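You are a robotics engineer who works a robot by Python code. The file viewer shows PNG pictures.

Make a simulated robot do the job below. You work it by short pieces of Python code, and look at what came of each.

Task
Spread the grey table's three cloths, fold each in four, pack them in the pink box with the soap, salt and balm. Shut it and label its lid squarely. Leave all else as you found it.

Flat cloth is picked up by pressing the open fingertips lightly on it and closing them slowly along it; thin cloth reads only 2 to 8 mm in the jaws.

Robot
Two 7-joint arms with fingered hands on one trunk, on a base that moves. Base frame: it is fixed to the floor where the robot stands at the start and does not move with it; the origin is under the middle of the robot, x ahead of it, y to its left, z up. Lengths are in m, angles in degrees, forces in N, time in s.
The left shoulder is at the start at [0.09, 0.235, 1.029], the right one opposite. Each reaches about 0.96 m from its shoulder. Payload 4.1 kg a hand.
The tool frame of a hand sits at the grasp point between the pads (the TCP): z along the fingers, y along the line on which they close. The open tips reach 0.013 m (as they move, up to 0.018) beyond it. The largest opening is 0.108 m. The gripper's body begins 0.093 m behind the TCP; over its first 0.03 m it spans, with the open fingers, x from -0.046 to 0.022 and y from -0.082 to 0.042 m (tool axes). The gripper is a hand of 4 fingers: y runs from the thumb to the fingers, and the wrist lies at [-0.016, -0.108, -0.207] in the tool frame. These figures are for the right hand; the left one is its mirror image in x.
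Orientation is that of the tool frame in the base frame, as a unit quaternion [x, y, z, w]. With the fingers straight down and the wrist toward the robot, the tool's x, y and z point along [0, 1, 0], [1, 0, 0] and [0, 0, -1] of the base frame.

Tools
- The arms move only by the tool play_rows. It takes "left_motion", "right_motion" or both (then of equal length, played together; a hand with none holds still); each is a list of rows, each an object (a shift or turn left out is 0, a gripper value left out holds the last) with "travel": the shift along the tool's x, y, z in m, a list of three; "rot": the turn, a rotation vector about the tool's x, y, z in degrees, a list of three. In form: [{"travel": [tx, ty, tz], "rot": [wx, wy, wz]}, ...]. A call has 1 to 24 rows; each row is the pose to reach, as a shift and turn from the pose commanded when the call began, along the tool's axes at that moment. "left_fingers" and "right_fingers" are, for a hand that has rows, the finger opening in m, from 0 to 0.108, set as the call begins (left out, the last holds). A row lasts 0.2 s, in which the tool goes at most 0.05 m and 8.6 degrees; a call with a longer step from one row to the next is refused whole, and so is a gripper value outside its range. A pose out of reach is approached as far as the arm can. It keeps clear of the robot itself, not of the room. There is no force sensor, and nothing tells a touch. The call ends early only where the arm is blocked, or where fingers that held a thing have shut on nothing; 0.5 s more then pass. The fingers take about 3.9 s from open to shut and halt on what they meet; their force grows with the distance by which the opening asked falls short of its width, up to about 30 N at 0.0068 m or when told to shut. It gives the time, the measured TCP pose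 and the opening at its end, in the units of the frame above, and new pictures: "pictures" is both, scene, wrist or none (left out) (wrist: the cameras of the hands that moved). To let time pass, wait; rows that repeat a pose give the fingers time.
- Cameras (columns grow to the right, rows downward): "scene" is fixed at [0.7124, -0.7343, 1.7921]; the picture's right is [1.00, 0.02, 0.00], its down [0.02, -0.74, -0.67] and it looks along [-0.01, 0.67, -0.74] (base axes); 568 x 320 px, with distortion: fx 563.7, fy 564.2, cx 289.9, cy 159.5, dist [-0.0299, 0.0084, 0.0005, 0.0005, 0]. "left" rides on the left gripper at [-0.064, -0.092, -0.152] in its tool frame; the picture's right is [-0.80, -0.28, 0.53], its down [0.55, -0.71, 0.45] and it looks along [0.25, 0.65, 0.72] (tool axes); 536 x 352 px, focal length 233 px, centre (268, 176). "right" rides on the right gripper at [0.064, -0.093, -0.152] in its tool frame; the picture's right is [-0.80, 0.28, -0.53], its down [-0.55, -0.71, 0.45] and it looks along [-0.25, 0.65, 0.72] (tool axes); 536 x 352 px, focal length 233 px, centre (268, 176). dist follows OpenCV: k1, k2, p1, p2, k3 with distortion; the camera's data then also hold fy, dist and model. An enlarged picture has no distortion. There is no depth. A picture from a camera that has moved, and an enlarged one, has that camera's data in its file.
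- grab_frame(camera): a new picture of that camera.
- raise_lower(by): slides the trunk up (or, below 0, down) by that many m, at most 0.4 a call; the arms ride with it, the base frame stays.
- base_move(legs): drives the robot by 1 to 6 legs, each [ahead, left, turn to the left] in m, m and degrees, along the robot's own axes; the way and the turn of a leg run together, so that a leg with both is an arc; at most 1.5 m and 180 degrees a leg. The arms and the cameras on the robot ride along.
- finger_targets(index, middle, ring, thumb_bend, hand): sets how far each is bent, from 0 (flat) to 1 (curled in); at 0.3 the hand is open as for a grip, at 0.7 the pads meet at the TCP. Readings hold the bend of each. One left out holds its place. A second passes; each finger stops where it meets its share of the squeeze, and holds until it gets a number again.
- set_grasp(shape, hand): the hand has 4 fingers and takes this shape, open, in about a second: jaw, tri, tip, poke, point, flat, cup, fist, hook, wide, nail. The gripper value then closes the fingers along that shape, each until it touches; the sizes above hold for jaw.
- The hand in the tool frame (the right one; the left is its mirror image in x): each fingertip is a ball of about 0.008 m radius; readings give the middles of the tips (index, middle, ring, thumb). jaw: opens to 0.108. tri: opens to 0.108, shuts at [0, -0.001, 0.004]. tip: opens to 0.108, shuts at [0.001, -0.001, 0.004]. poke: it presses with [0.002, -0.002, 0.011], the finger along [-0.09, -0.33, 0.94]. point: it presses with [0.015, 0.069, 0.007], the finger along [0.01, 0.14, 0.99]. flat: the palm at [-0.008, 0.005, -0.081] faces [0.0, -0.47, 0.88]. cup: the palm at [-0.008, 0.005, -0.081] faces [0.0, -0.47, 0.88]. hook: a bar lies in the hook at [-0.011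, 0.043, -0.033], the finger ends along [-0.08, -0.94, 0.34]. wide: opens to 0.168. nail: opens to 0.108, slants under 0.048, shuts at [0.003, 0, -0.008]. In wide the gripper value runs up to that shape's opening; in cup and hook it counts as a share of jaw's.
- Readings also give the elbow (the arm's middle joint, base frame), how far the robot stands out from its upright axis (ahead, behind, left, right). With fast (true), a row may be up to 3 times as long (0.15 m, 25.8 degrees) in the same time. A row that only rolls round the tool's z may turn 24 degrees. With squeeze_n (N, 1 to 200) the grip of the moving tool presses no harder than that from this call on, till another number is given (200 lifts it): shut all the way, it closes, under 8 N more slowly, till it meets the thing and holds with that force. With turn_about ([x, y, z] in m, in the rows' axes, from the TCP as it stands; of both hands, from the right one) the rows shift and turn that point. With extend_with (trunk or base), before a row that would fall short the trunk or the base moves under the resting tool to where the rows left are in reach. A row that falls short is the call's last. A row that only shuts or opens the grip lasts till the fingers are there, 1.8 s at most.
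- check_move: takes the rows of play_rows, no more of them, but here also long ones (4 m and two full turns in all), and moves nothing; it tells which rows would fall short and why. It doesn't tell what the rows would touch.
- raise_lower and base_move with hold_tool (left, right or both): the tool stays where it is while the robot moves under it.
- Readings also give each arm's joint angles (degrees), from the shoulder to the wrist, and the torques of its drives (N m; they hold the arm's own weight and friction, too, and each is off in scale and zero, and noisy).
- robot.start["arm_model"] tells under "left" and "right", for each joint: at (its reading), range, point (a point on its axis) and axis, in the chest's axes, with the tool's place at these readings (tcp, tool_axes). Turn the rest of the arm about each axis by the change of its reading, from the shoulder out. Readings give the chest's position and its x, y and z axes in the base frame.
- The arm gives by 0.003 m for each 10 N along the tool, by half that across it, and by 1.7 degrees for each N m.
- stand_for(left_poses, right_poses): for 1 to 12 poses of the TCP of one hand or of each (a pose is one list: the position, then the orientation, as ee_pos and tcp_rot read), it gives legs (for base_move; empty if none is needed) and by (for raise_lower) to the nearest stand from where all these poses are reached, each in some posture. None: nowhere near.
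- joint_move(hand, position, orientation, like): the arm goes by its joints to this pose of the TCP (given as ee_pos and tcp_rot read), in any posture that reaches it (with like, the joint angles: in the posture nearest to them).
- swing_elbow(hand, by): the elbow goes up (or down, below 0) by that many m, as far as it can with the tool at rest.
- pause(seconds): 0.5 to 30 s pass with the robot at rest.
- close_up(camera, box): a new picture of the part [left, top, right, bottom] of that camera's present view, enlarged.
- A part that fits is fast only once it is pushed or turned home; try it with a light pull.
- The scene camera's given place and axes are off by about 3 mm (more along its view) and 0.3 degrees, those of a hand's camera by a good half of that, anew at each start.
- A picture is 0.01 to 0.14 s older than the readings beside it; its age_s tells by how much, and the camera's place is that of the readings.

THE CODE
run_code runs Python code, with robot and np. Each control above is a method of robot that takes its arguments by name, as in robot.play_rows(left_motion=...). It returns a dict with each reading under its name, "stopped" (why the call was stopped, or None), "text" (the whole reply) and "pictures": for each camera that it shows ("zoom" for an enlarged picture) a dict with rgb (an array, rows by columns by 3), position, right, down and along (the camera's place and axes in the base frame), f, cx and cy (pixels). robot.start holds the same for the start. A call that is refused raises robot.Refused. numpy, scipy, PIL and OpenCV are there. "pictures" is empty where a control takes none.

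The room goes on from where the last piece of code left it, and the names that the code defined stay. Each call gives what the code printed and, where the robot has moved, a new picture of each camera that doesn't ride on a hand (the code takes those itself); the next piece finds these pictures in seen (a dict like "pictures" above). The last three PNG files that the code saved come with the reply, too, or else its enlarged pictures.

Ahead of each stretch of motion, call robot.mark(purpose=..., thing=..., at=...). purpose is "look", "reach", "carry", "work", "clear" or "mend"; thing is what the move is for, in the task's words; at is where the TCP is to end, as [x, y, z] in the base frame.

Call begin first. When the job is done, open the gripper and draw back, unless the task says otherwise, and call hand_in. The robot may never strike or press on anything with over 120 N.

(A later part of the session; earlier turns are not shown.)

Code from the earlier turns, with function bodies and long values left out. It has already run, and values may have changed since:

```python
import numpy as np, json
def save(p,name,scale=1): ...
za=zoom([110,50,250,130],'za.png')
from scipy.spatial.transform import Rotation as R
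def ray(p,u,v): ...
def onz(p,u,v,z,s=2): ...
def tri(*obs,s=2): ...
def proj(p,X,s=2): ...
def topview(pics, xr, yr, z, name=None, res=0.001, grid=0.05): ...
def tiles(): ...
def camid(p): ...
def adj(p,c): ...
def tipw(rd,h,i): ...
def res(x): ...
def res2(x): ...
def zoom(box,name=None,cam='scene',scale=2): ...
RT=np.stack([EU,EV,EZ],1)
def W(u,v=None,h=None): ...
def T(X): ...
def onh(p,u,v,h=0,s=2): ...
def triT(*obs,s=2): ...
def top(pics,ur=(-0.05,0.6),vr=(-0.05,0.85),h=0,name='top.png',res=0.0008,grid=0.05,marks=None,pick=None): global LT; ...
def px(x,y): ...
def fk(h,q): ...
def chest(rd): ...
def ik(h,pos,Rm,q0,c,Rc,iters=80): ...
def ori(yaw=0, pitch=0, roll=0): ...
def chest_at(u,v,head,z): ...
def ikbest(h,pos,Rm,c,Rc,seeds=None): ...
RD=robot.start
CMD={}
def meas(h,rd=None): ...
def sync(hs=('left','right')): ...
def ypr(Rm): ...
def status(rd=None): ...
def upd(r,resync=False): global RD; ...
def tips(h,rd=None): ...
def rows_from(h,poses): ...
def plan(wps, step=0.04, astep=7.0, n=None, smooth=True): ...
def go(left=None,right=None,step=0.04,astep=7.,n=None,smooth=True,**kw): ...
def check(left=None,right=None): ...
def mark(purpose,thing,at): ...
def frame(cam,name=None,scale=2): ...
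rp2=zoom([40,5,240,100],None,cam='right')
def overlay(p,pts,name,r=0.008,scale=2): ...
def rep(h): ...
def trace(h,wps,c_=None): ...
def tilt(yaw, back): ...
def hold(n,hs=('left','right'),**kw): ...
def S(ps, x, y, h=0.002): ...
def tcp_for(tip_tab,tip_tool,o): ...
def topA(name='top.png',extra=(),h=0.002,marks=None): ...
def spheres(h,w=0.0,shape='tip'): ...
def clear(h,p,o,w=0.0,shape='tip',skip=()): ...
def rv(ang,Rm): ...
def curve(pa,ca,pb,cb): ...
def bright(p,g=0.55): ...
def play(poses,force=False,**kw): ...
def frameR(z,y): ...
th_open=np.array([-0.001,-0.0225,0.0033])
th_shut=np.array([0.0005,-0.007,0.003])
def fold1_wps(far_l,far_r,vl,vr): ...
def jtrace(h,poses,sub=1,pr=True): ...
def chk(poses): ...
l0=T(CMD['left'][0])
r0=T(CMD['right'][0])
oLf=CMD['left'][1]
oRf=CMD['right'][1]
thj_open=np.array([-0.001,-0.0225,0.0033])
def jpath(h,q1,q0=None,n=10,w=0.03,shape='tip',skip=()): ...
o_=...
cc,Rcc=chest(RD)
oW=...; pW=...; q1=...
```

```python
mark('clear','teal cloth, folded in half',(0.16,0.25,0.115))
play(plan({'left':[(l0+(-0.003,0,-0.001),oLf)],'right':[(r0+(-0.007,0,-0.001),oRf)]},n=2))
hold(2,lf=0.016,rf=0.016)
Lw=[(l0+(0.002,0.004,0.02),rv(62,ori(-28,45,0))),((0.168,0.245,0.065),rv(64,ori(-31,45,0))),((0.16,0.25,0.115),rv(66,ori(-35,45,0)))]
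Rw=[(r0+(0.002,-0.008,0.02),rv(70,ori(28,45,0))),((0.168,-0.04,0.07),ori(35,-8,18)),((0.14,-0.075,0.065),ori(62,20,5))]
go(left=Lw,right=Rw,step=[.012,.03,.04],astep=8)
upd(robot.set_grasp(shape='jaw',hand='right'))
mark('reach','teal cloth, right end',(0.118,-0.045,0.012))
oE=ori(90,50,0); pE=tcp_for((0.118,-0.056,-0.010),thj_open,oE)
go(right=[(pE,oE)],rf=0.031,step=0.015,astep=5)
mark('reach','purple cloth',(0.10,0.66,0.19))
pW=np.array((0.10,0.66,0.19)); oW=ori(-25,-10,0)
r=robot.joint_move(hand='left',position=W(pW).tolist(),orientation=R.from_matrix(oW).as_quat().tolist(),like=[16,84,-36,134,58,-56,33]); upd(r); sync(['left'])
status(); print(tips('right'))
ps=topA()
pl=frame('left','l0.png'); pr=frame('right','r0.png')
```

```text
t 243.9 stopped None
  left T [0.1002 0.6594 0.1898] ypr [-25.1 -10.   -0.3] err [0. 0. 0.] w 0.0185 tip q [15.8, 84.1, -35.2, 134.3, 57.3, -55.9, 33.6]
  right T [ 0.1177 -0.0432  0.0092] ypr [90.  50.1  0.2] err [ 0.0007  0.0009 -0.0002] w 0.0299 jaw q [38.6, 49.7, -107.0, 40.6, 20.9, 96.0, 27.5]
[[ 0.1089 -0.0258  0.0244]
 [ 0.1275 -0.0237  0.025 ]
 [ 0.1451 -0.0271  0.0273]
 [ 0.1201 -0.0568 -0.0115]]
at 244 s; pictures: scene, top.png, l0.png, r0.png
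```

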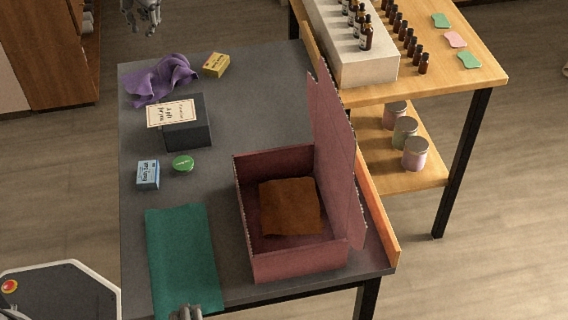

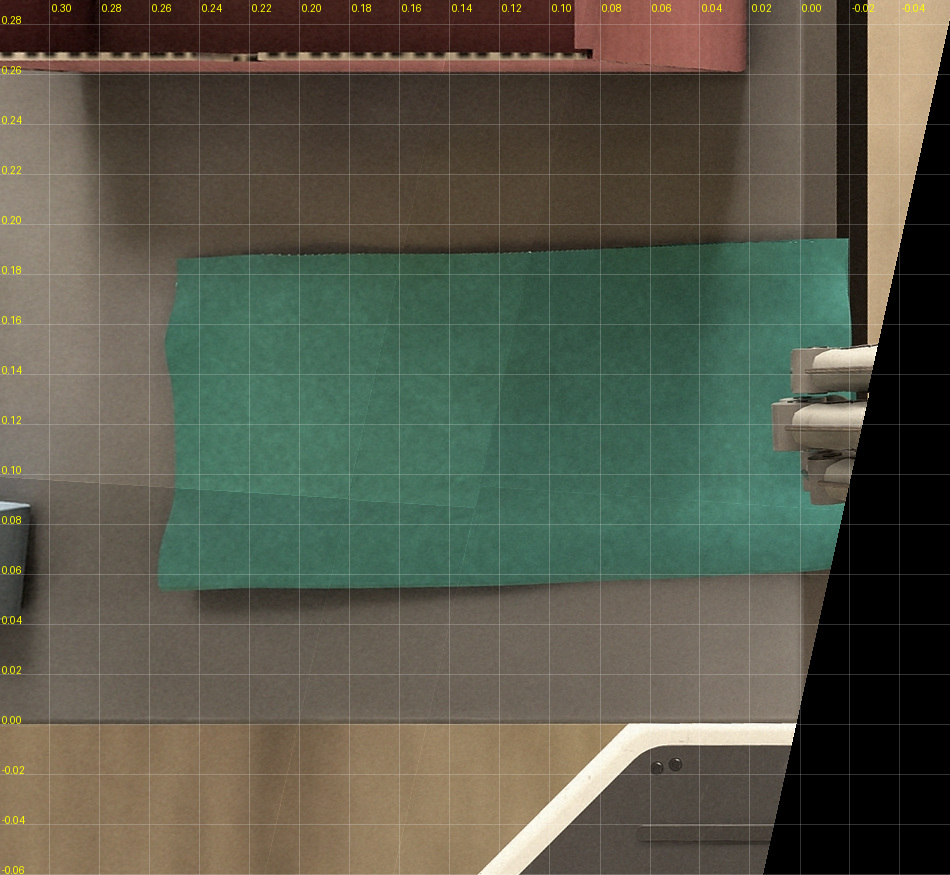

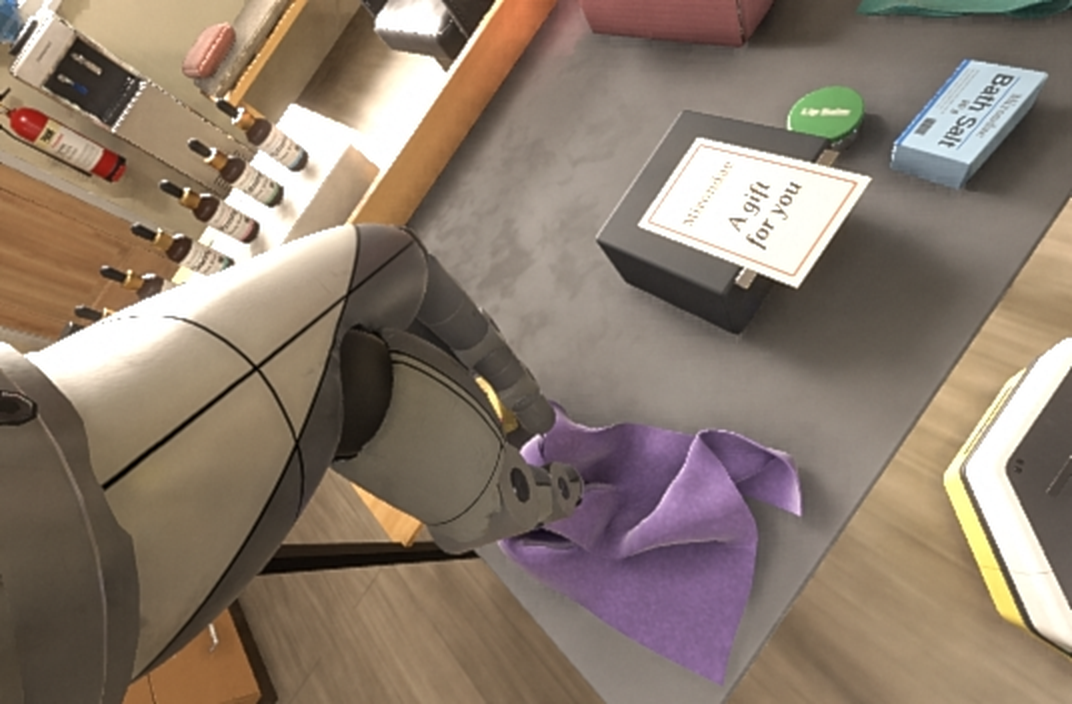

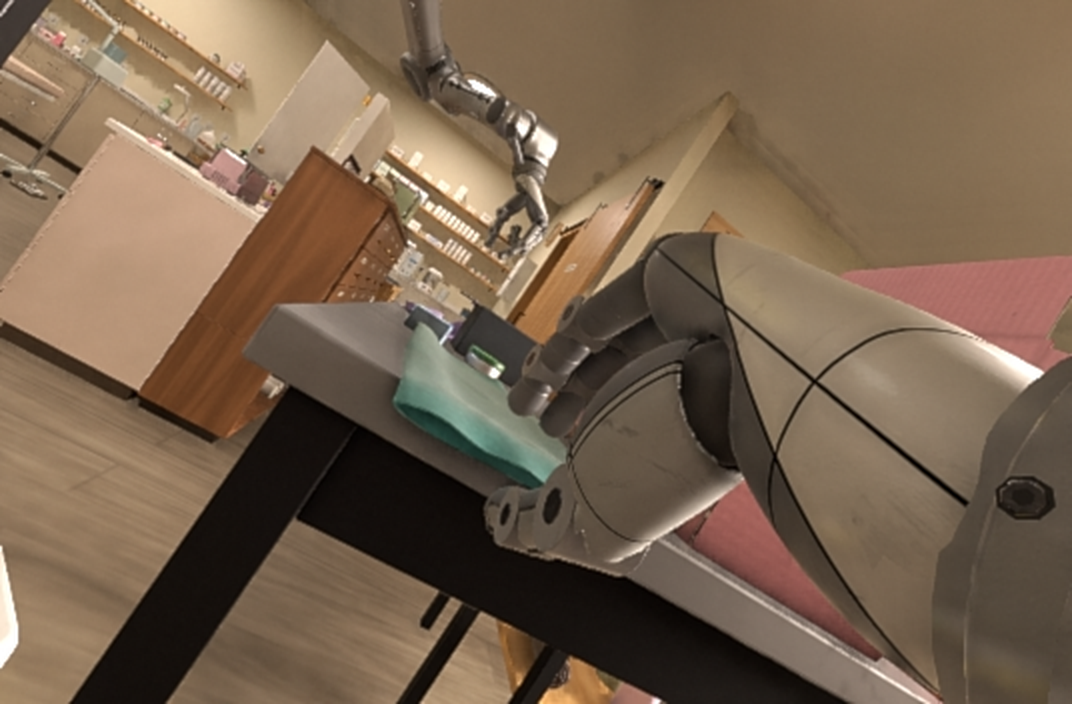

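```python
lp1=pl; lp1z=zoom([230,180,430,350],cam='left')
mark('reach','teal cloth, right end',(0.122,-0.007,0.004))
go(right=[(tcp_for((0.123,-0.035,-0.0195),thj_open,oE),oE),(tcp_for((0.124,-0.0118,-0.0205),thj_open,oE),oE)],step=0.012)
ps_=plan({'right':[(tcp_for((0.123,-0.0108,-0.003),th_shut,oE),oE)]},n=3); ps_['right']+=[ps_['right'][-1]]*3
play(ps_,rf=0,squeeze_n=15)
print(tips('right'),RD['right_gripper_width'])
pr=frame('right','r0.png')
Rw=[((0.122,-0.024,0.022),ori(90,46,0)),((0.121,-0.065,0.055),ori(90,38,0)),((0.119,-0.10,0.088),ori(90,30,0))]
check(right=Rw); trace('right',Rw)
```

```text
[[ 0.1162 -0.0002  0.0075]
 [ 0.1343  0.0016  0.0105]
 [ 0.1525 -0.0061  0.0073]
 [ 0.1241 -0.0124 -0.0039]] 0.0
every row is in reach
right fingertips at the last pose, as now bent (base frame): [[0.504, -0.318, 0.886], [0.52, -0.313, 0.888], [0.539, -0.315, 0.887], [0.513, -0.329, 0.88]]
   right [ 0.122 -0.024  0.022] err 0.000 marg 29 [ 33.  53. -84.  49.   2.  85.  36.] elbow [-0.11 -0.21  0.31]
   right [ 0.121 -0.065  0.055] err 0.000 marg 35 [ 32.  62. -78.  57.  -7.  80.  43.] elbow [-0.13 -0.25  0.35]
   right [ 0.119 -0.1    0.088] err 0.000 marg 39 [ 32.  69. -74.  64. -14.  75.  48.] elbow [-0.15 -0.28  0.4 ]
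at 248 s; pictures: scene, r0.png
```

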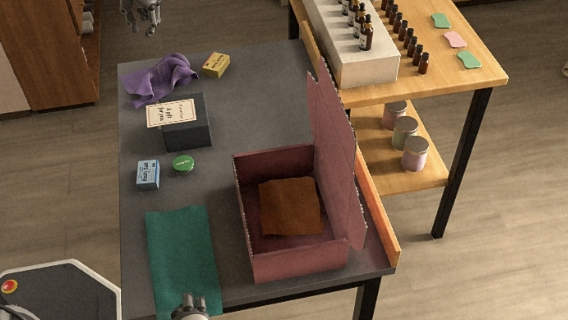

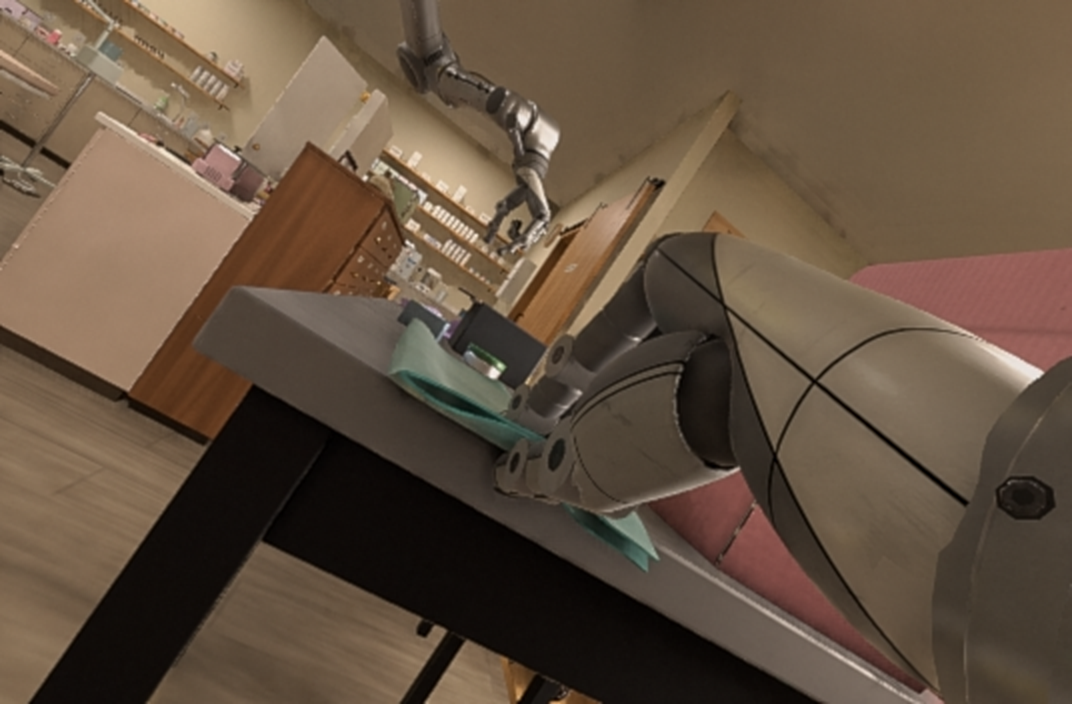

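```python
mark('work','fold the teal cloth in four',(0.119,0.095,0.024))
go(right=Rw,step=0.016)
status()
ps=topA()
pr=frame('right','r0.png'); z=zoom([110,200,290,320],'z0.png')
```

```text
t 250.2 stopped None
  left T [0.0997 0.6595 0.1903] ypr [-25.1 -10.   -0.3] err [-0.0005  0.      0.0005] w 0.0185 tip q [15.7, 84.1, -35.3, 134.2, 57.2, -55.8, 33.6]
  right T [ 0.119  -0.1009  0.0874] ypr [90.1 30.3  0.2] err [-0.     -0.0009 -0.0006] w 0.0 jaw q [50.9, 72.3, -108.8, 69.7, 7.8, 72.5, 33.6]
at 250 s; pictures: scene, top.png, r0.png, z0.png
```

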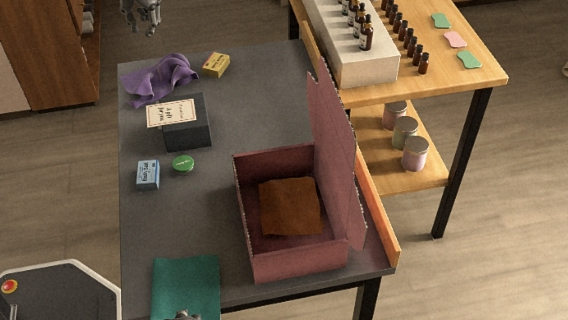

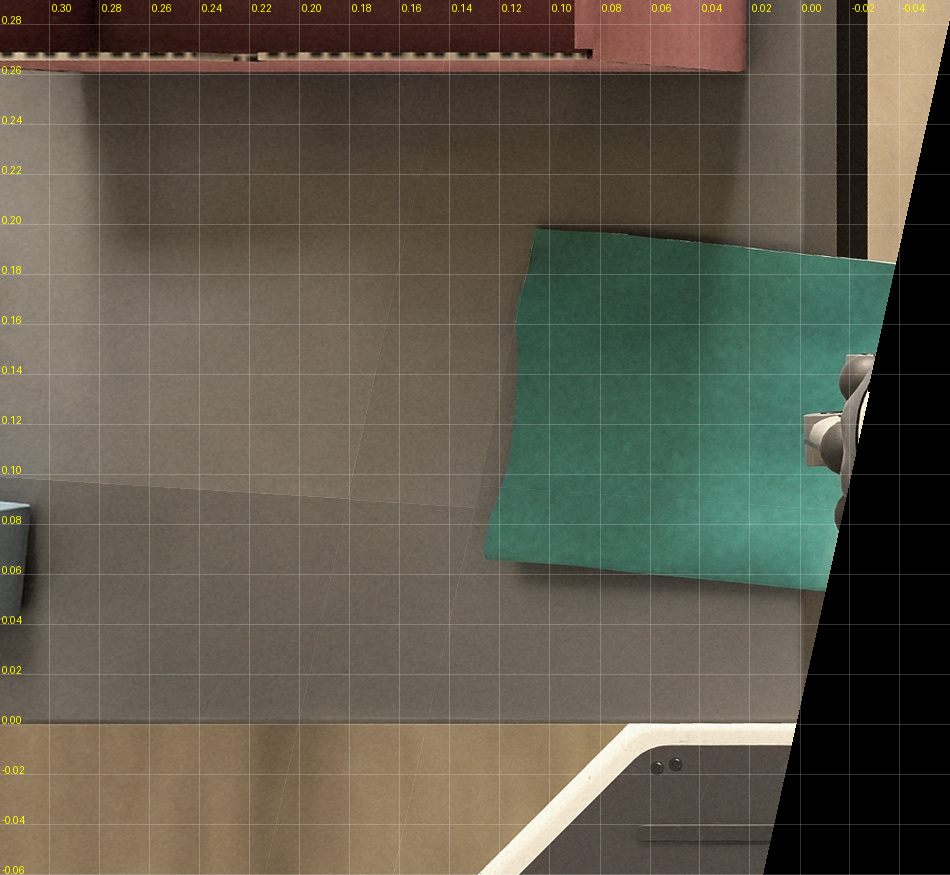

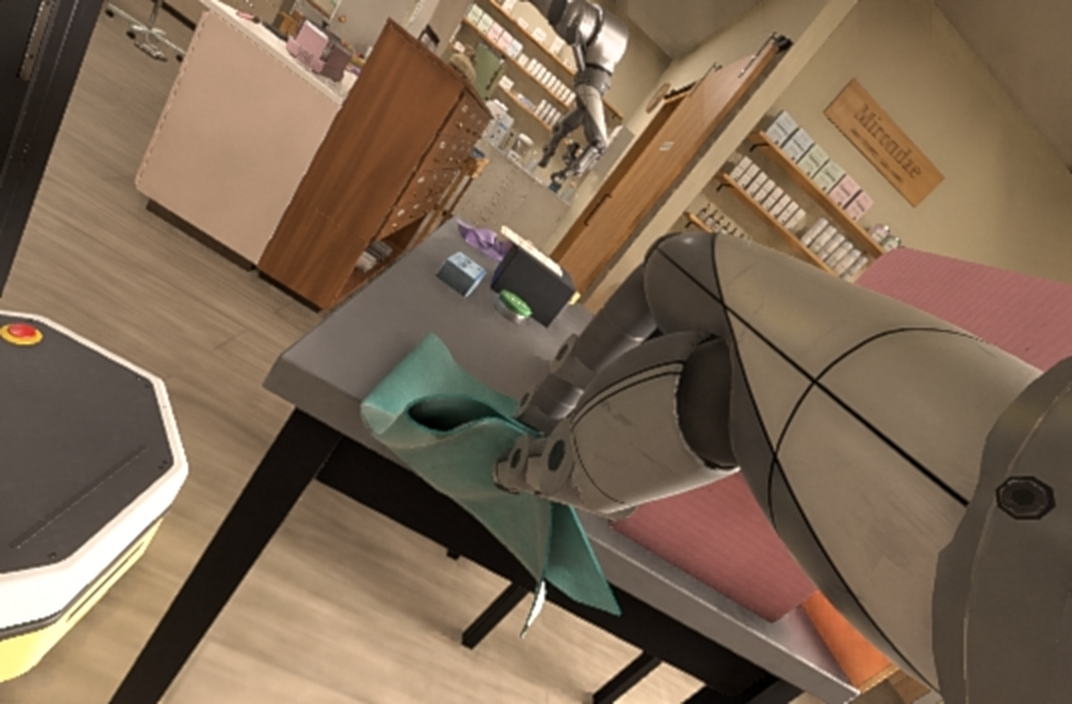

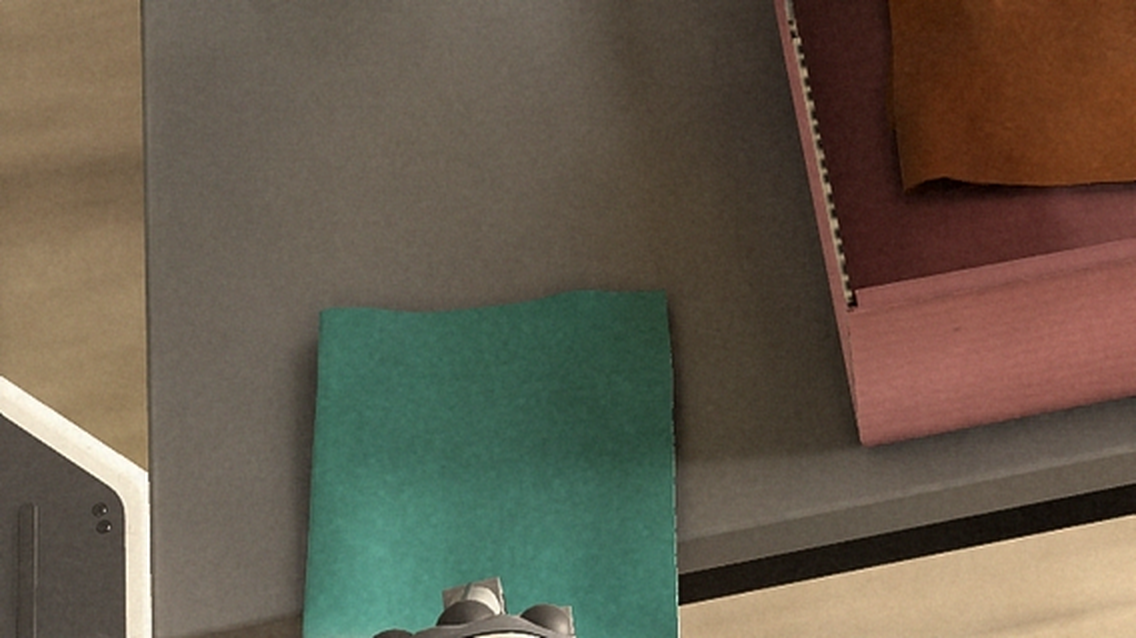

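```python
def ua(v): return 0.129+(v-0.099)*0.105
Rw=[((ua(v)+du,v,h),ori(y,pt,0)) for v,h,pt,y,du in [(-0.065,0.117,18,87,0.003),(-0.015,0.127,2,85,0),(0.04,0.102,-20,84,0),(0.079,0.055,-38,84,0),(0.096,0.025,-44,84,0)]]
print([clear('right',p,o,0.0,'jaw')[0] for p,o in Rw]); trace('right',Rw)
go(right=Rw,step=[.025,.025,.025,.02,.012],astep=7)
status()
ps=topA()
pr=frame('right','r0.png'); z=zoom([110,200,290,320],'z0.png')
```

```text
[(0.12, 'table', 15), (0.115, 'boxF', 16), (0.087, 'table', 15), (0.038, 'table', 15), (0.007, 'table', 1)]
   right [ 0.1148 -0.065   0.117 ] err 0.000 marg 58 [ 43.  79. -86.  86. -16.  53.  56.] elbow [-0.15 -0.3   0.47]
   right [ 0.117 -0.015  0.127] err 0.000 marg 47 [ 50.  79. -84.  96. -45.  41.  89.] elbow [-0.12 -0.29  0.49]
   right [0.1228 0.04   0.102 ] err 0.000 marg 36 [ 64.  66. -90.  98. -85.  47. 136.] elbow [-0.04 -0.23  0.49]
   right [0.1269 0.079  0.055 ] err 0.000 marg 18 [  59.   48.  -79.   91. -108.   71.  153.] elbow [ 0.01 -0.16  0.41]
   right [0.1287 0.096  0.025 ] err 0.000 marg 17 [  55.   41.  -75.   86. -116.   78.  154.] elbow [ 0.01 -0.12  0.37]
t 254.5 stopped None
  left T [0.1    0.6605 0.1898] ypr [-25.   -9.9  -0.3] err [-0.0002  0.0011  0.    ] w 0.0185 tip q [15.6, 84.1, -35.2, 134.4, 57.0, -55.8, 33.8]
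  right T [0.1296 0.0955 0.0241] ypr [ 83.9 -43.6   0.1] err [ 0.0009 -0.0005 -0.0009] w 0.0 jaw q [94.3, 26.4, -143.1, 85.5, -68.2, 29.2, 156.6]
at 255 s; pictures: scene, top.png, r0.png, z0.png
```

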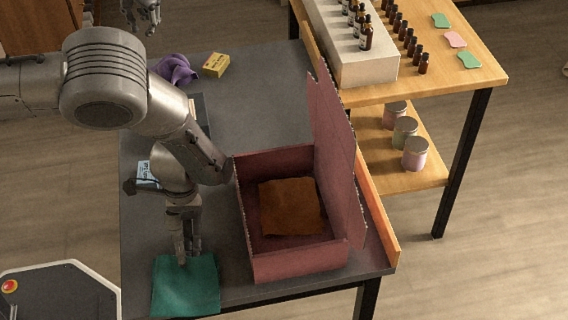

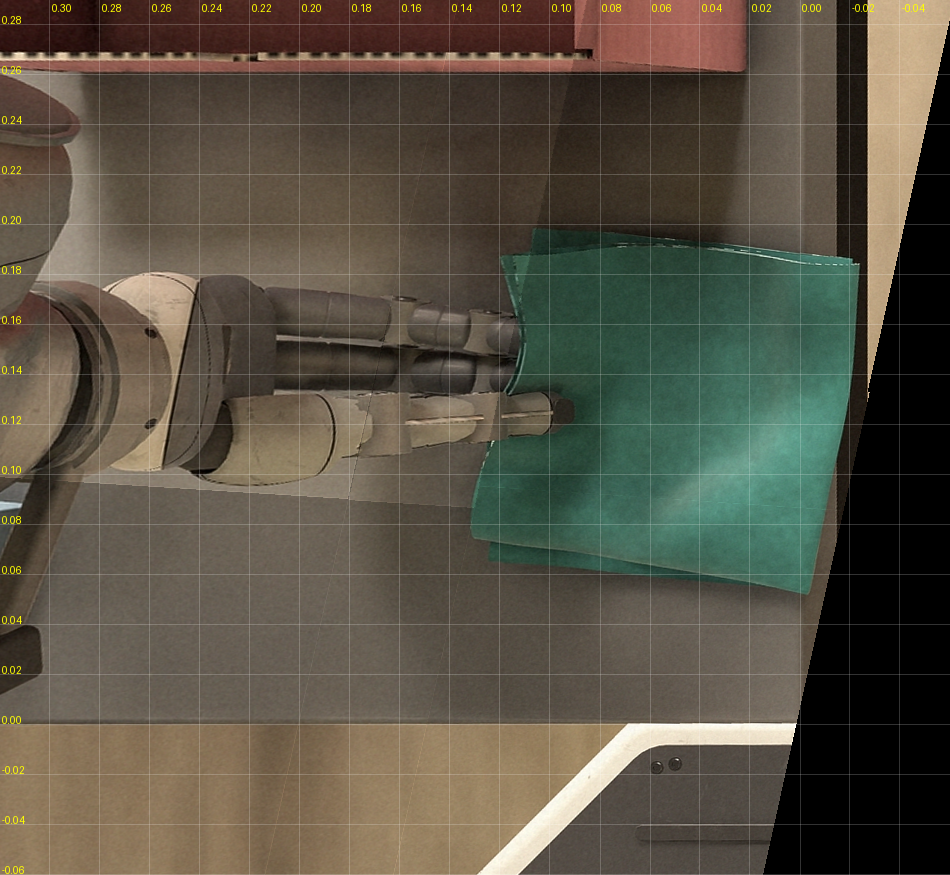

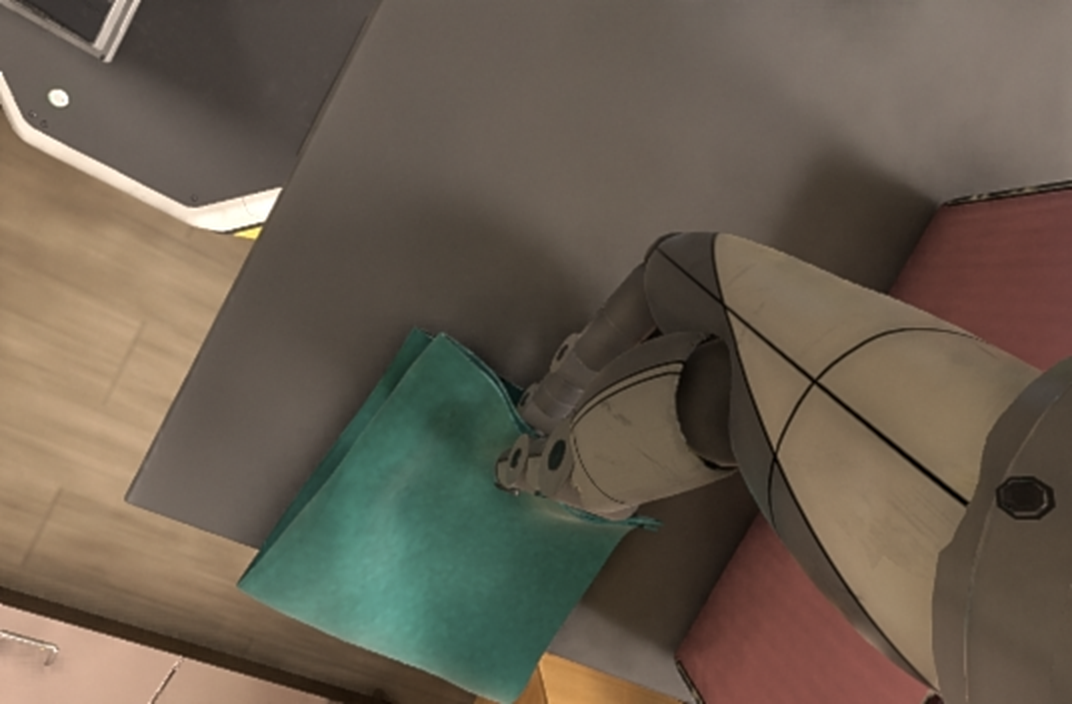

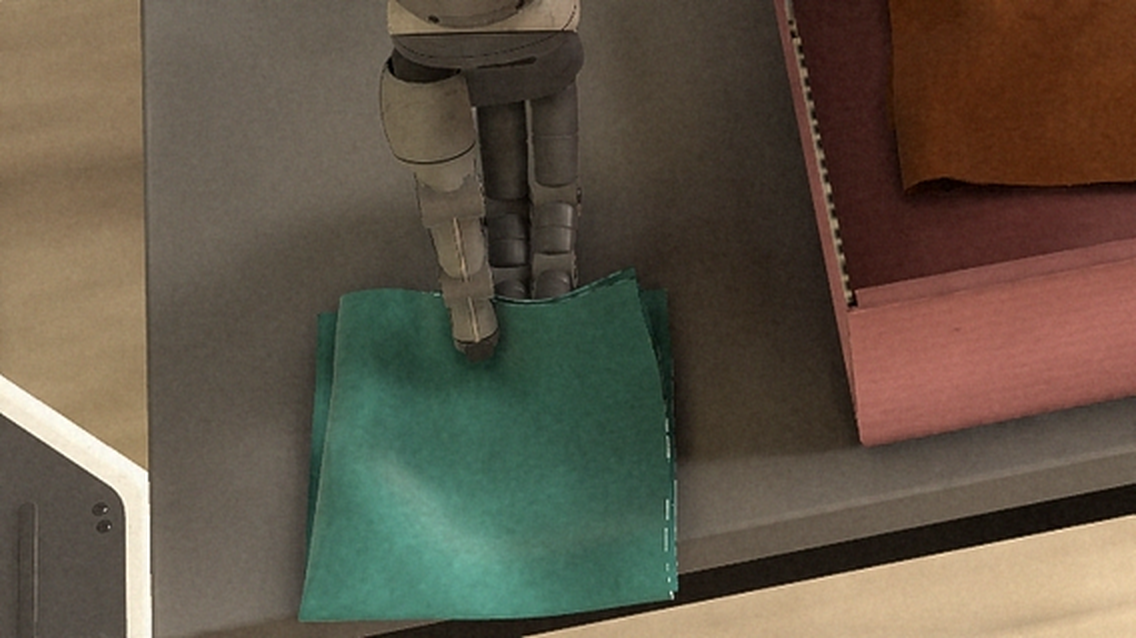

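```python
mark('clear','teal cloth, folded in four',(0.13,0.115,0.06))
r0=T(CMD['right'][0])
hold(2,hs=('right',),rf=0.016)
Rw=[(r0+(0.001,0.014,0.014),ori(84,-44,0)),((0.131,0.118,0.065),ori(84,-36,0)),((0.125,0.04,0.10),ori(84,-5,0)),((0.118,-0.06,0.075),ori(84,28,0))]
go(right=Rw,step=[.012,.025,.045,.045],astep=8)
upd(robot.set_grasp(shape='tip',hand='right'))
mark('reach','teal cloth, crease',(0.113,-0.045,0.012))
oE=ori(83,50,0); pE=tcp_for((0.112,-0.060,-0.010),th_open,oE)
go(right=[(pE,oE)],rf=0.036,n=9)
status(); print(tips('right'))
ps=topA(h=0.008)
pr=frame('right','r0.png'); z=zoom([110,220,260,320],'z0.png')
```

```text
t 263.0 stopped None
  left T [0.0999 0.6596 0.1902] ypr [-25.1 -10.   -0.3] err [-0.0003  0.0002  0.0004] w 0.0185 tip q [15.7, 84.1, -35.3, 134.2, 57.2, -55.8, 33.6]
  right T [ 0.1126 -0.0483  0.0084] ypr [83.1 49.9  0.1] err [ 0.0002 -0.0003 -0.001 ] w 0.0343 tip q [26.1, 52.1, -76.7, 45.5, 2.8, 87.7, 35.4]
[[ 0.1155 -0.0279  0.0242]
 [ 0.1184 -0.0912  0.0383]
 [ 0.1331 -0.1012  0.0411]
 [ 0.1131 -0.063  -0.0134]]
at 263 s; pictures: scene, top.png, r0.png, z0.png
```

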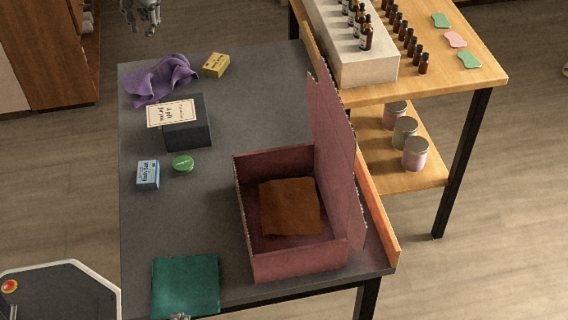

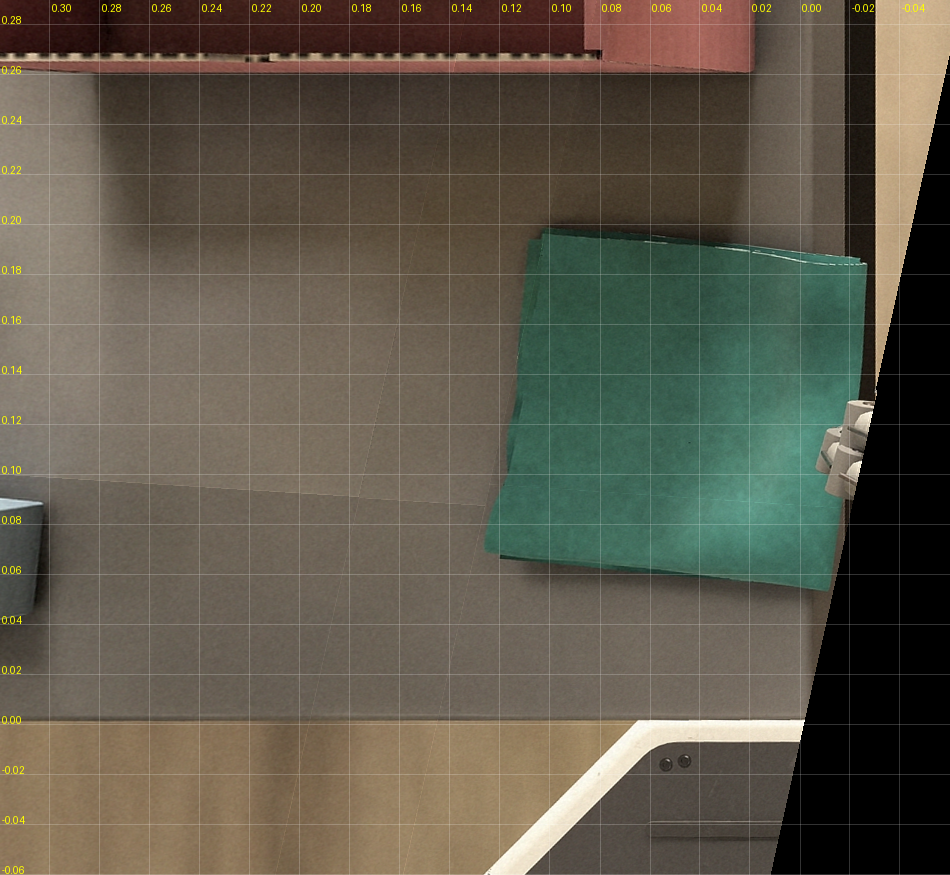

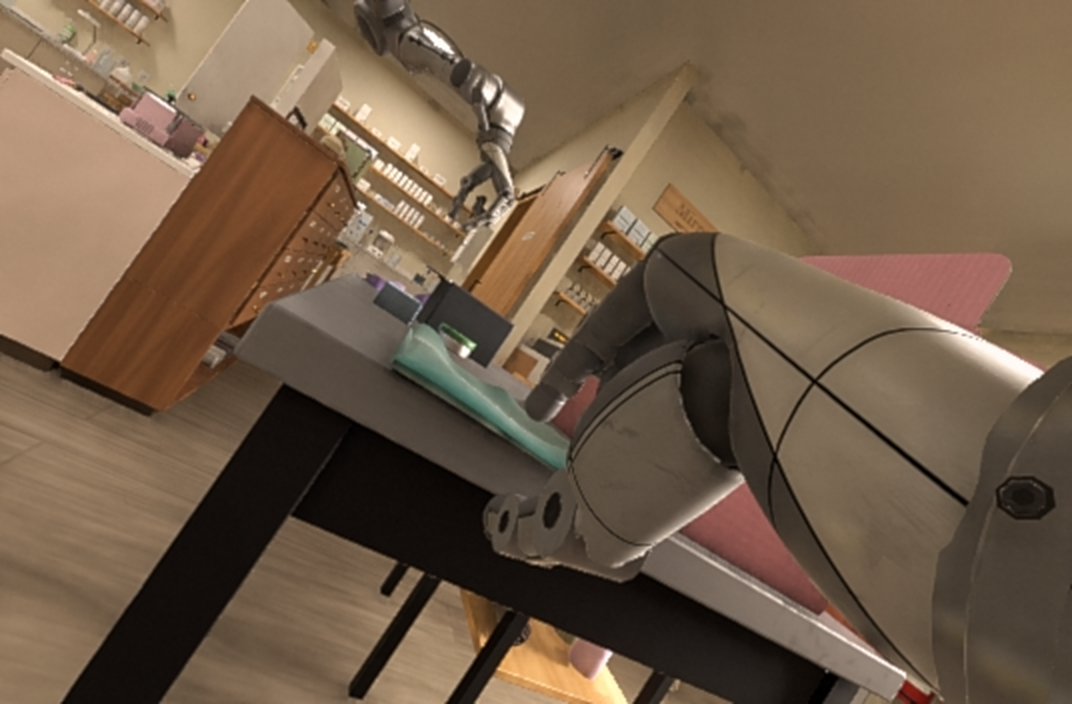

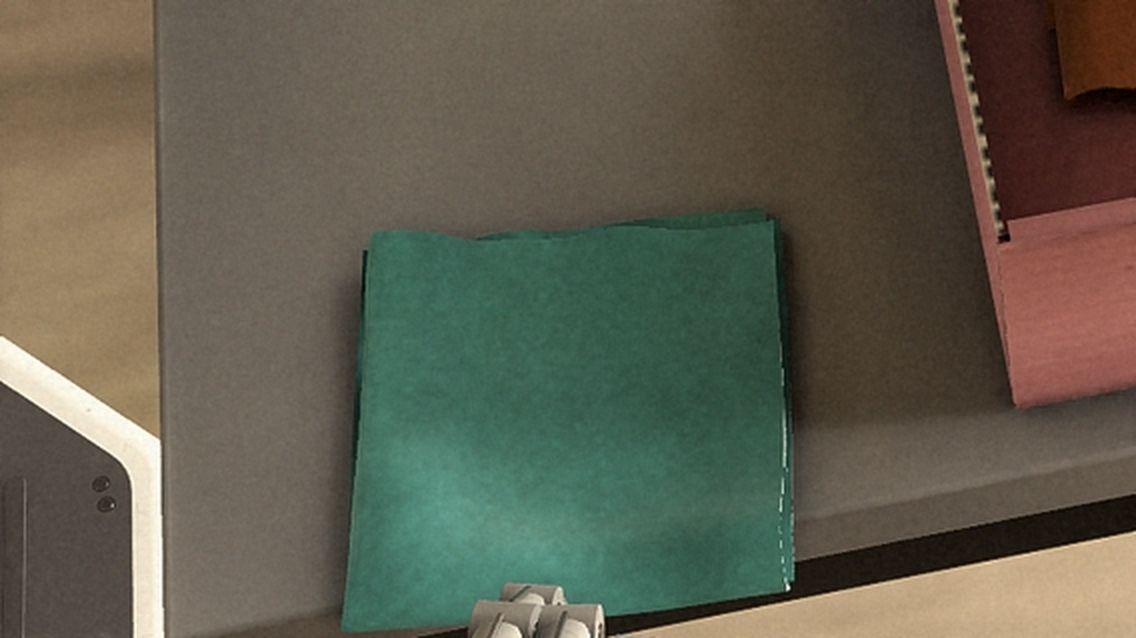

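```python
mark('reach','teal cloth, crease',(0.12,-0.007,0.005))
go(right=[(tcp_for((0.116,-0.035,-0.0125),th_open,oE),oE),(tcp_for((0.119,-0.0130,-0.0125),th_open,oE),oE)],step=0.013)
ps_=plan({'right':[(tcp_for((0.119,-0.0105,-0.003),th_shut,oE),oE)]},n=4); ps_['right']+=[ps_['right'][-1]]*3
play(ps_,rf=0,squeeze_n=15)
print(tips('right'),RD['right_gripper_width'])
mark('carry','folded teal cloth',(0.362,0.14,0.04))
Rw=[((0.12,-0.006,0.035),ori(84,44,0)),((0.123,0.018,0.095),ori(86,24,0)),((0.13,0.05,0.16),ori(88,8,0)),((0.16,0.10,0.235),ori(90,2,0))]
trace('right',Rw)
go(right=Rw,step=[.015,.022,.03,.04],astep=7)
status()
pr=frame('right','r0.png'); pl=frame('left','l0.png'); z=zoom([110,100,350,300],'z0.png')
```

```text
[[ 0.1209  0.0049  0.0097]
 [ 0.1259 -0.051   0.0344]
 [ 0.1406 -0.0611  0.0372]
 [ 0.118  -0.011  -0.0049]] 0.0
   right [ 0.12  -0.006  0.035] err 0.000 marg 43 [ 26.  58. -71.  63.  -5.  72.  42.] elbow [-0.15 -0.24  0.32]
   right [0.123 0.018 0.095] err 0.000 marg 57 [ 33.  70. -72.  86. -23.  49.  62.] elbow [-0.14 -0.28  0.4 ]
   right [0.13 0.05 0.16] err 0.000 marg 46 [ 51.  74. -79.  98. -45.  43.  92.] elbow [-0.1  -0.28  0.47]
   right [0.16  0.1   0.235] err 0.000 marg 45 [ 67.  71. -82.  98. -53.  48. 111.] elbow [-0.05 -0.25  0.52]
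t 268.9 stopped None
  left T [0.1004 0.6608 0.1894] ypr [-25.1 -10.   -0.3] err [ 0.0002  0.0014 -0.0004] w 0.0185 tip q [15.7, 84.2, -35.2, 134.3, 57.2, -55.7, 33.7]
  right T [0.1611 0.1011 0.2346] ypr [90.   1.9  0.2] err [ 0.0011  0.0011 -0.0004] w 0.0 tip q [77.6, 72.0, -98.7, 100.7, -43.3, 40.9, 103.6]
at 270 s; pictures: scene, r0.png, l0.png, z0.png
```

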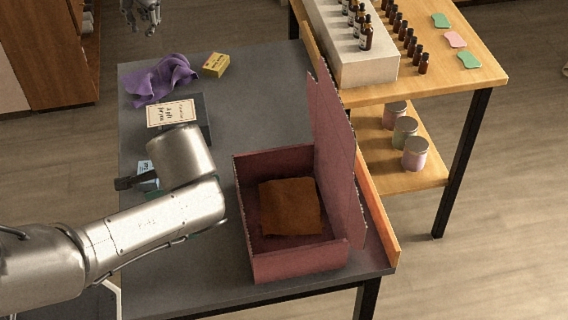

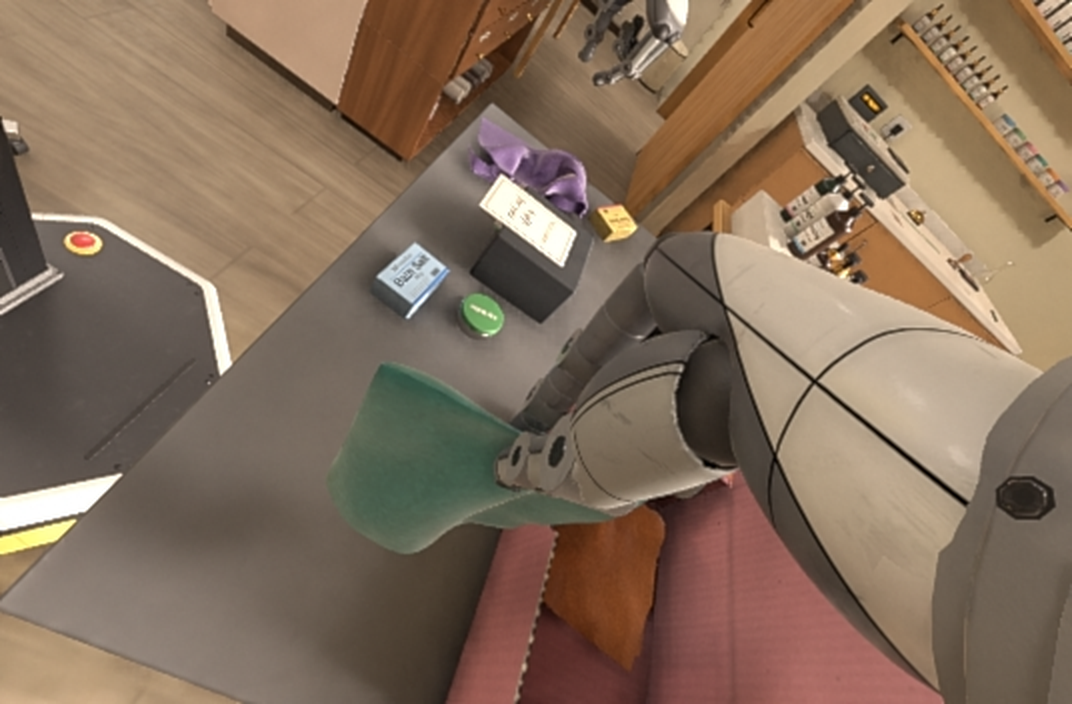

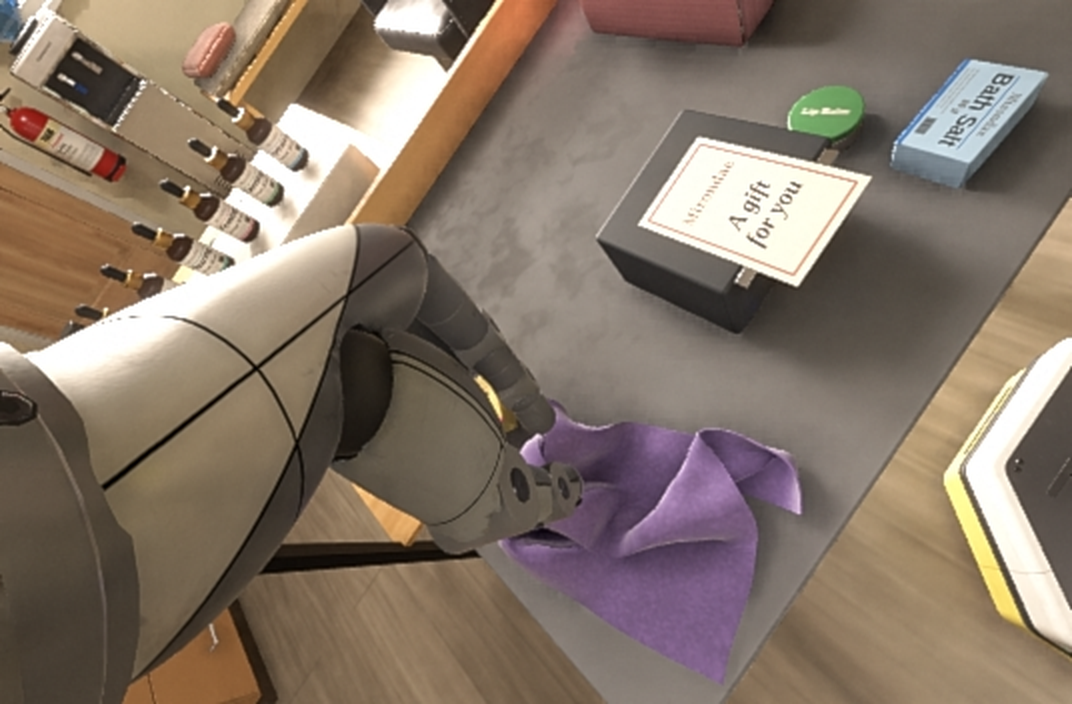

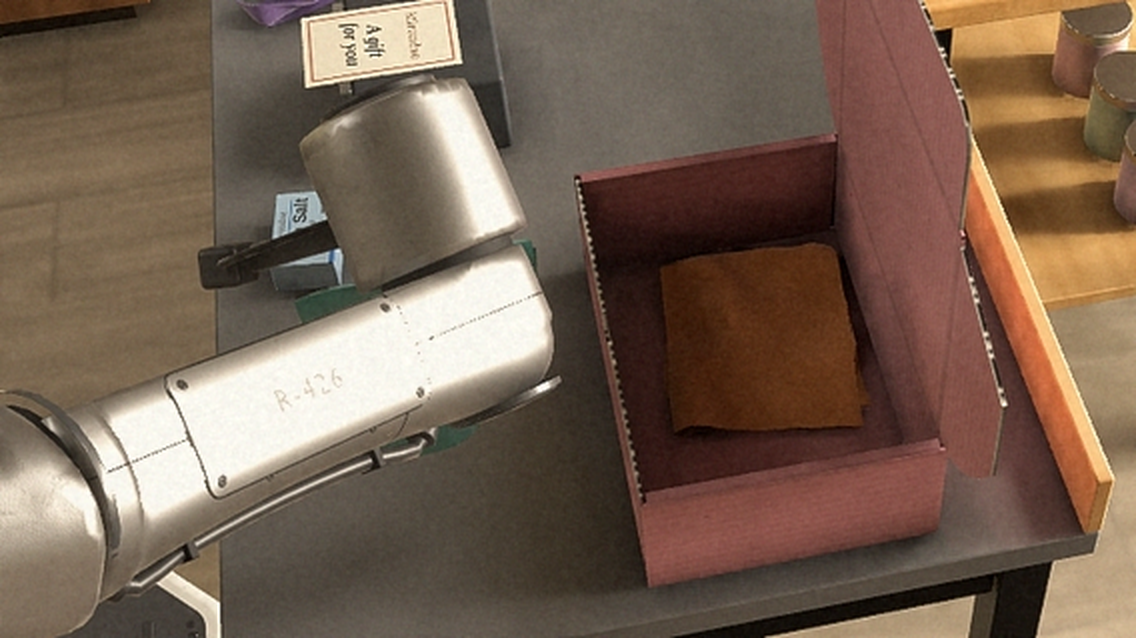

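```python
cc,Rcc=chest(RD)
def armpts(h,q):
    p,Rr,P,A=fk(h,np.array(q,float)); return np.array([T(cc+Rcc@x) for x in P]),(RT.T@Rcc@np.array(A).T).T
P_,A_=armpts('right',RD['right_joint angles']); print(P_.round(3)); print(A_.round(2))
for px in [(555,330),(560,385),(520,210),(470,85),(300,140)]: print(px,onh(z,*px,0.45).round(3))
def onv(p,x,y,v):
    a=onh(p,x,y,0.0); c=T(p['position']); t=(v-c[1])/(a[1]-c[1]); return c+t*(a-c)
for px in [(382,365),(330,480),(400,552),(470,522),(620,520)]: print(px,[onv(pr,*px,v).round(3) for v in (0.08,0.1,0.12)])
print(onh(z,297,298,0.225),onh(z,535,245,0.225),onh(z,470,440,0.11),onh(z,425,452,0.11))
for px in [(660,268),(835,245),(866,425),(675,430)]: print(onh(z,*px,0.015).round(3))
```

```text
[[-0.305  0.13   0.512]
 [-0.283  0.062  0.529]
 [-0.218 -0.032  0.543]
 [-0.043 -0.236  0.562]
 [ 0.046 -0.196  0.511]
 [ 0.174 -0.014  0.441]
 [ 0.174  0.021  0.398]]
[[ 0.   -0.95  0.3 ]
 [-0.21 -0.29 -0.93]
 [ 0.57 -0.82  0.12]
 [ 0.33  0.36  0.87]
 [ 0.64  0.59 -0.49]
 [-0.24  0.76  0.61]
 [ 0.    0.63 -0.78]]
(555, 330) [ 0.225 -0.119  0.45 ]
(560, 385) [ 0.223 -0.145  0.45 ]
(520, 210) [ 0.22  -0.055  0.45 ]
(470, 85) [0.207 0.022 0.45 ]
(300, 140) [0.134 0.005 0.45 ]
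(382, 365) [array([0.096, 0.08 , 0.261]), array([0.096, 0.1  , 0.23 ]), array([0.096, 0.12 , 0.198])]
(330, 480) [array([0.105, 0.08 , 0.157]), array([0.108, 0.1  , 0.099]), array([0.11 , 0.12 , 0.041])]
(400, 552) [array([0.16 , 0.08 , 0.109]), array([0.177, 0.1  , 0.038]), array([ 0.193,  0.12 , -0.032])]
(470, 522) [array([0.164, 0.08 , 0.192]), array([0.181, 0.1  , 0.142]), array([0.198, 0.12 , 0.093])]
(620, 520) [array([0.193, 0.08 , 0.256]), array([0.218, 0.1  , 0.224]), array([0.243, 0.12 , 0.191])]
[0.0933 0.112  0.225 ] [0.2258 0.1215 0.225 ] [0.1701 0.0796 0.11  ] [0.1434 0.0769 0.11  ]
[0.312 0.264 0.015]
[0.438 0.258 0.015]
[0.421 0.102 0.015]
[0.297 0.126 0.015]
at 270 s; pictures: none, as the robot has not moved
```

```python
def oB(pt): return rv(-5,ori(90,pt,0))
Rw=[((0.26,0.17,0.255),oB(2)),((0.35,0.232,0.238),oB(2)),((0.365,0.253,0.19),oB(2)),((0.365,0.255,0.162),oB(2))]
R2=[((0.365,0.250,0.142),oB(4)),((0.365,0.214,0.124),oB(12)),((0.365,0.174,0.099),oB(19)),((0.365,0.146,0.064),oB(23)),((0.365,0.131,0.036),oB(24))]
for p,o in Rw+R2: print(p,clear('right',p,o,0.0))
print(clear('right',*R2[-1],0.018))
ps_=plan({'right':Rw+R2},step=0.03); print(chk(ps_)); _=jtrace('right',ps_['right'],2)
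```

```text
(0.26, 0.17, 0.255) [(0.142, 'lid', 9), (0.146, 'boxF', 0)]
(0.35, 0.232, 0.238) [(0.052, 'lid', 9), (0.058, 'wings', 16)]
(0.365, 0.253, 0.19) [(0.028, 'lid', 13), (0.039, 'wings', 9)]
(0.365, 0.255, 0.162) [(0.021, 'lid', 13), (0.037, 'wings', 9)]
(0.365, 0.25, 0.142) [(0.02, 'lid', 13), (0.036, 'wings', 12)]
(0.365, 0.214, 0.124) [(0.019, 'lid', 13), (0.026, 'wings', 13)]
(0.365, 0.174, 0.099) [(0.017, 'wings', 13), (0.019, 'lid', 13)]
(0.365, 0.146, 0.064) [(0.016, 'wings', 13), (0.028, 'boxR', 7)]
(0.365, 0.131, 0.036) [(0.005, 'boxR', 7), (0.016, 'wings', 13)]
[(0.005, 'boxR', 7), (0.016, 'wings', 13)]
right hand would fall short: row 16, 17 (row 16: the arm is stretched; short by 0.017 m and 1.0 degrees; the last pose is in reach with the trunk move
    [ 75.  69. -92.  96. -47.  44. 107.] 0.000
    [ 75.  61. -87.  88. -50.  47. 110.] 0.000
    [ 75.  53. -84.  77. -51.  50. 109.] 0.000
    [ 76.  43. -82.  61. -51.  55. 105.] 0.000
    [ 74.  34. -80.  49. -51.  57. 101.] 0.000
    [ 69.  29. -77.  41. -53.  57.  95.] 0.000
    [ 61.  29. -70.  34. -45.  62.  79.] 0.000
    [ 59.  24. -77.  15. -26.  73.  61.] 0.000
    [  68.   24. -146.   28.   61.   75.   39.] 0.129
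at 272 s; pictures: scene
```

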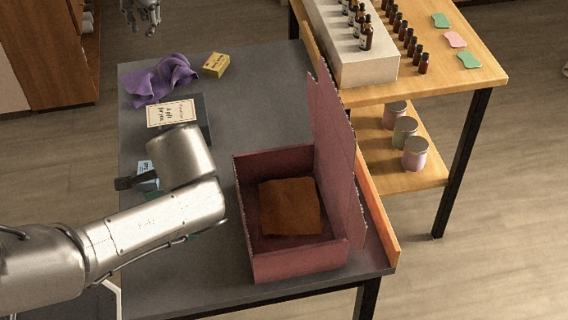

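```python
for a,pe,yw in [(-8,10,90),(-8,14,86),(-9,6,90),(-7,8,86)]:
    def oB(pt): return rv(a,ori(yw,pt,0))
    Rw=[((0.26,0.17,0.255),oB(2)),((0.35,0.232,0.238),oB(2)),((0.363,0.253,0.19),oB(2)),((0.363,0.255,0.162),oB(2))]
    R2=[((0.363,0.250,0.142),oB(3)),((0.363,0.214,0.124),oB(pe*.6)),((0.363,0.174,0.099),oB(pe*.9)),((0.363,0.146,0.064),oB(pe)),((0.363,0.131,0.036),oB(pe))]
    ps_=plan({'right':Rw+R2},step=0.03); print(a,pe,yw,chk(ps_),jtrace('right',ps_['right'],pr=False)[-1][0].round(0),clear('right',*R2[-1],0.018))
```

```text
-8 10 90 every row is in reach [ 57.  26. -73.  18. -39.  65.  62.] [(0.022, 'boxR', 7), (0.031, 'wings', 13)]
-8 14 86 every row is in reach [ 55.  27. -70.  21. -36.  63.  62.] [(0.016, 'boxR', 7), (0.031, 'boxF', 14)]
-9 6 90 every row is in reach [ 56.  28. -69.  26. -48.  60.  67.] [(0.028, 'boxR', 7), (0.036, 'table', 5)]
-7 8 86 every row is in reach [ 55.  28. -69.  25. -45.  60.  69.] [(0.025, 'boxR', 7), (0.034, 'table', 5)]
at 272 s; pictures: scene
```

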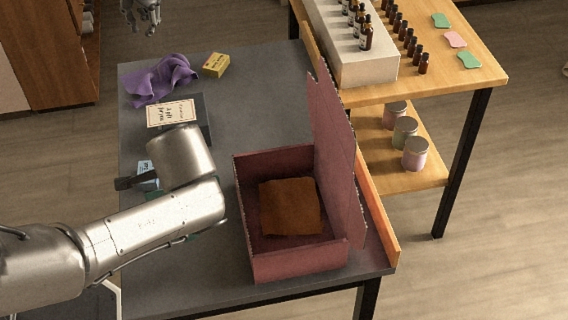

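```python
def oB(pt,a=-8): return rv(a,ori(90,pt,0))
Rw=[((0.26,0.17,0.255),oB(2,-3)),((0.35,0.232,0.238),oB(2,-5)),((0.362,0.253,0.19),oB(2,-6)),((0.362,0.255,0.162),oB(2,-6))]
go(right=Rw,step=[.04,.035,.025,.015])
status()
pr=frame('right','r0.png'); z=zoom([200,110,380,290],'z0.png')
```

```text
t 275.9 stopped None
  left T [0.1    0.6605 0.1898] ypr [-25.   -9.9  -0.3] err [-0.0002  0.0011  0.    ] w 0.0185 tip q [15.6, 84.3, -35.2, 134.5, 57.1, -55.7, 33.8]
  right T [0.3616 0.2551 0.1617] ypr [90.3  1.9 -6. ] err [-0.0004  0.0001 -0.0003] w 0.0 tip q [76.4, 32.8, -95.7, 49.6, -35.6, 47.4, 92.7]
at 276 s; pictures: scene, r0.png, z0.png
```

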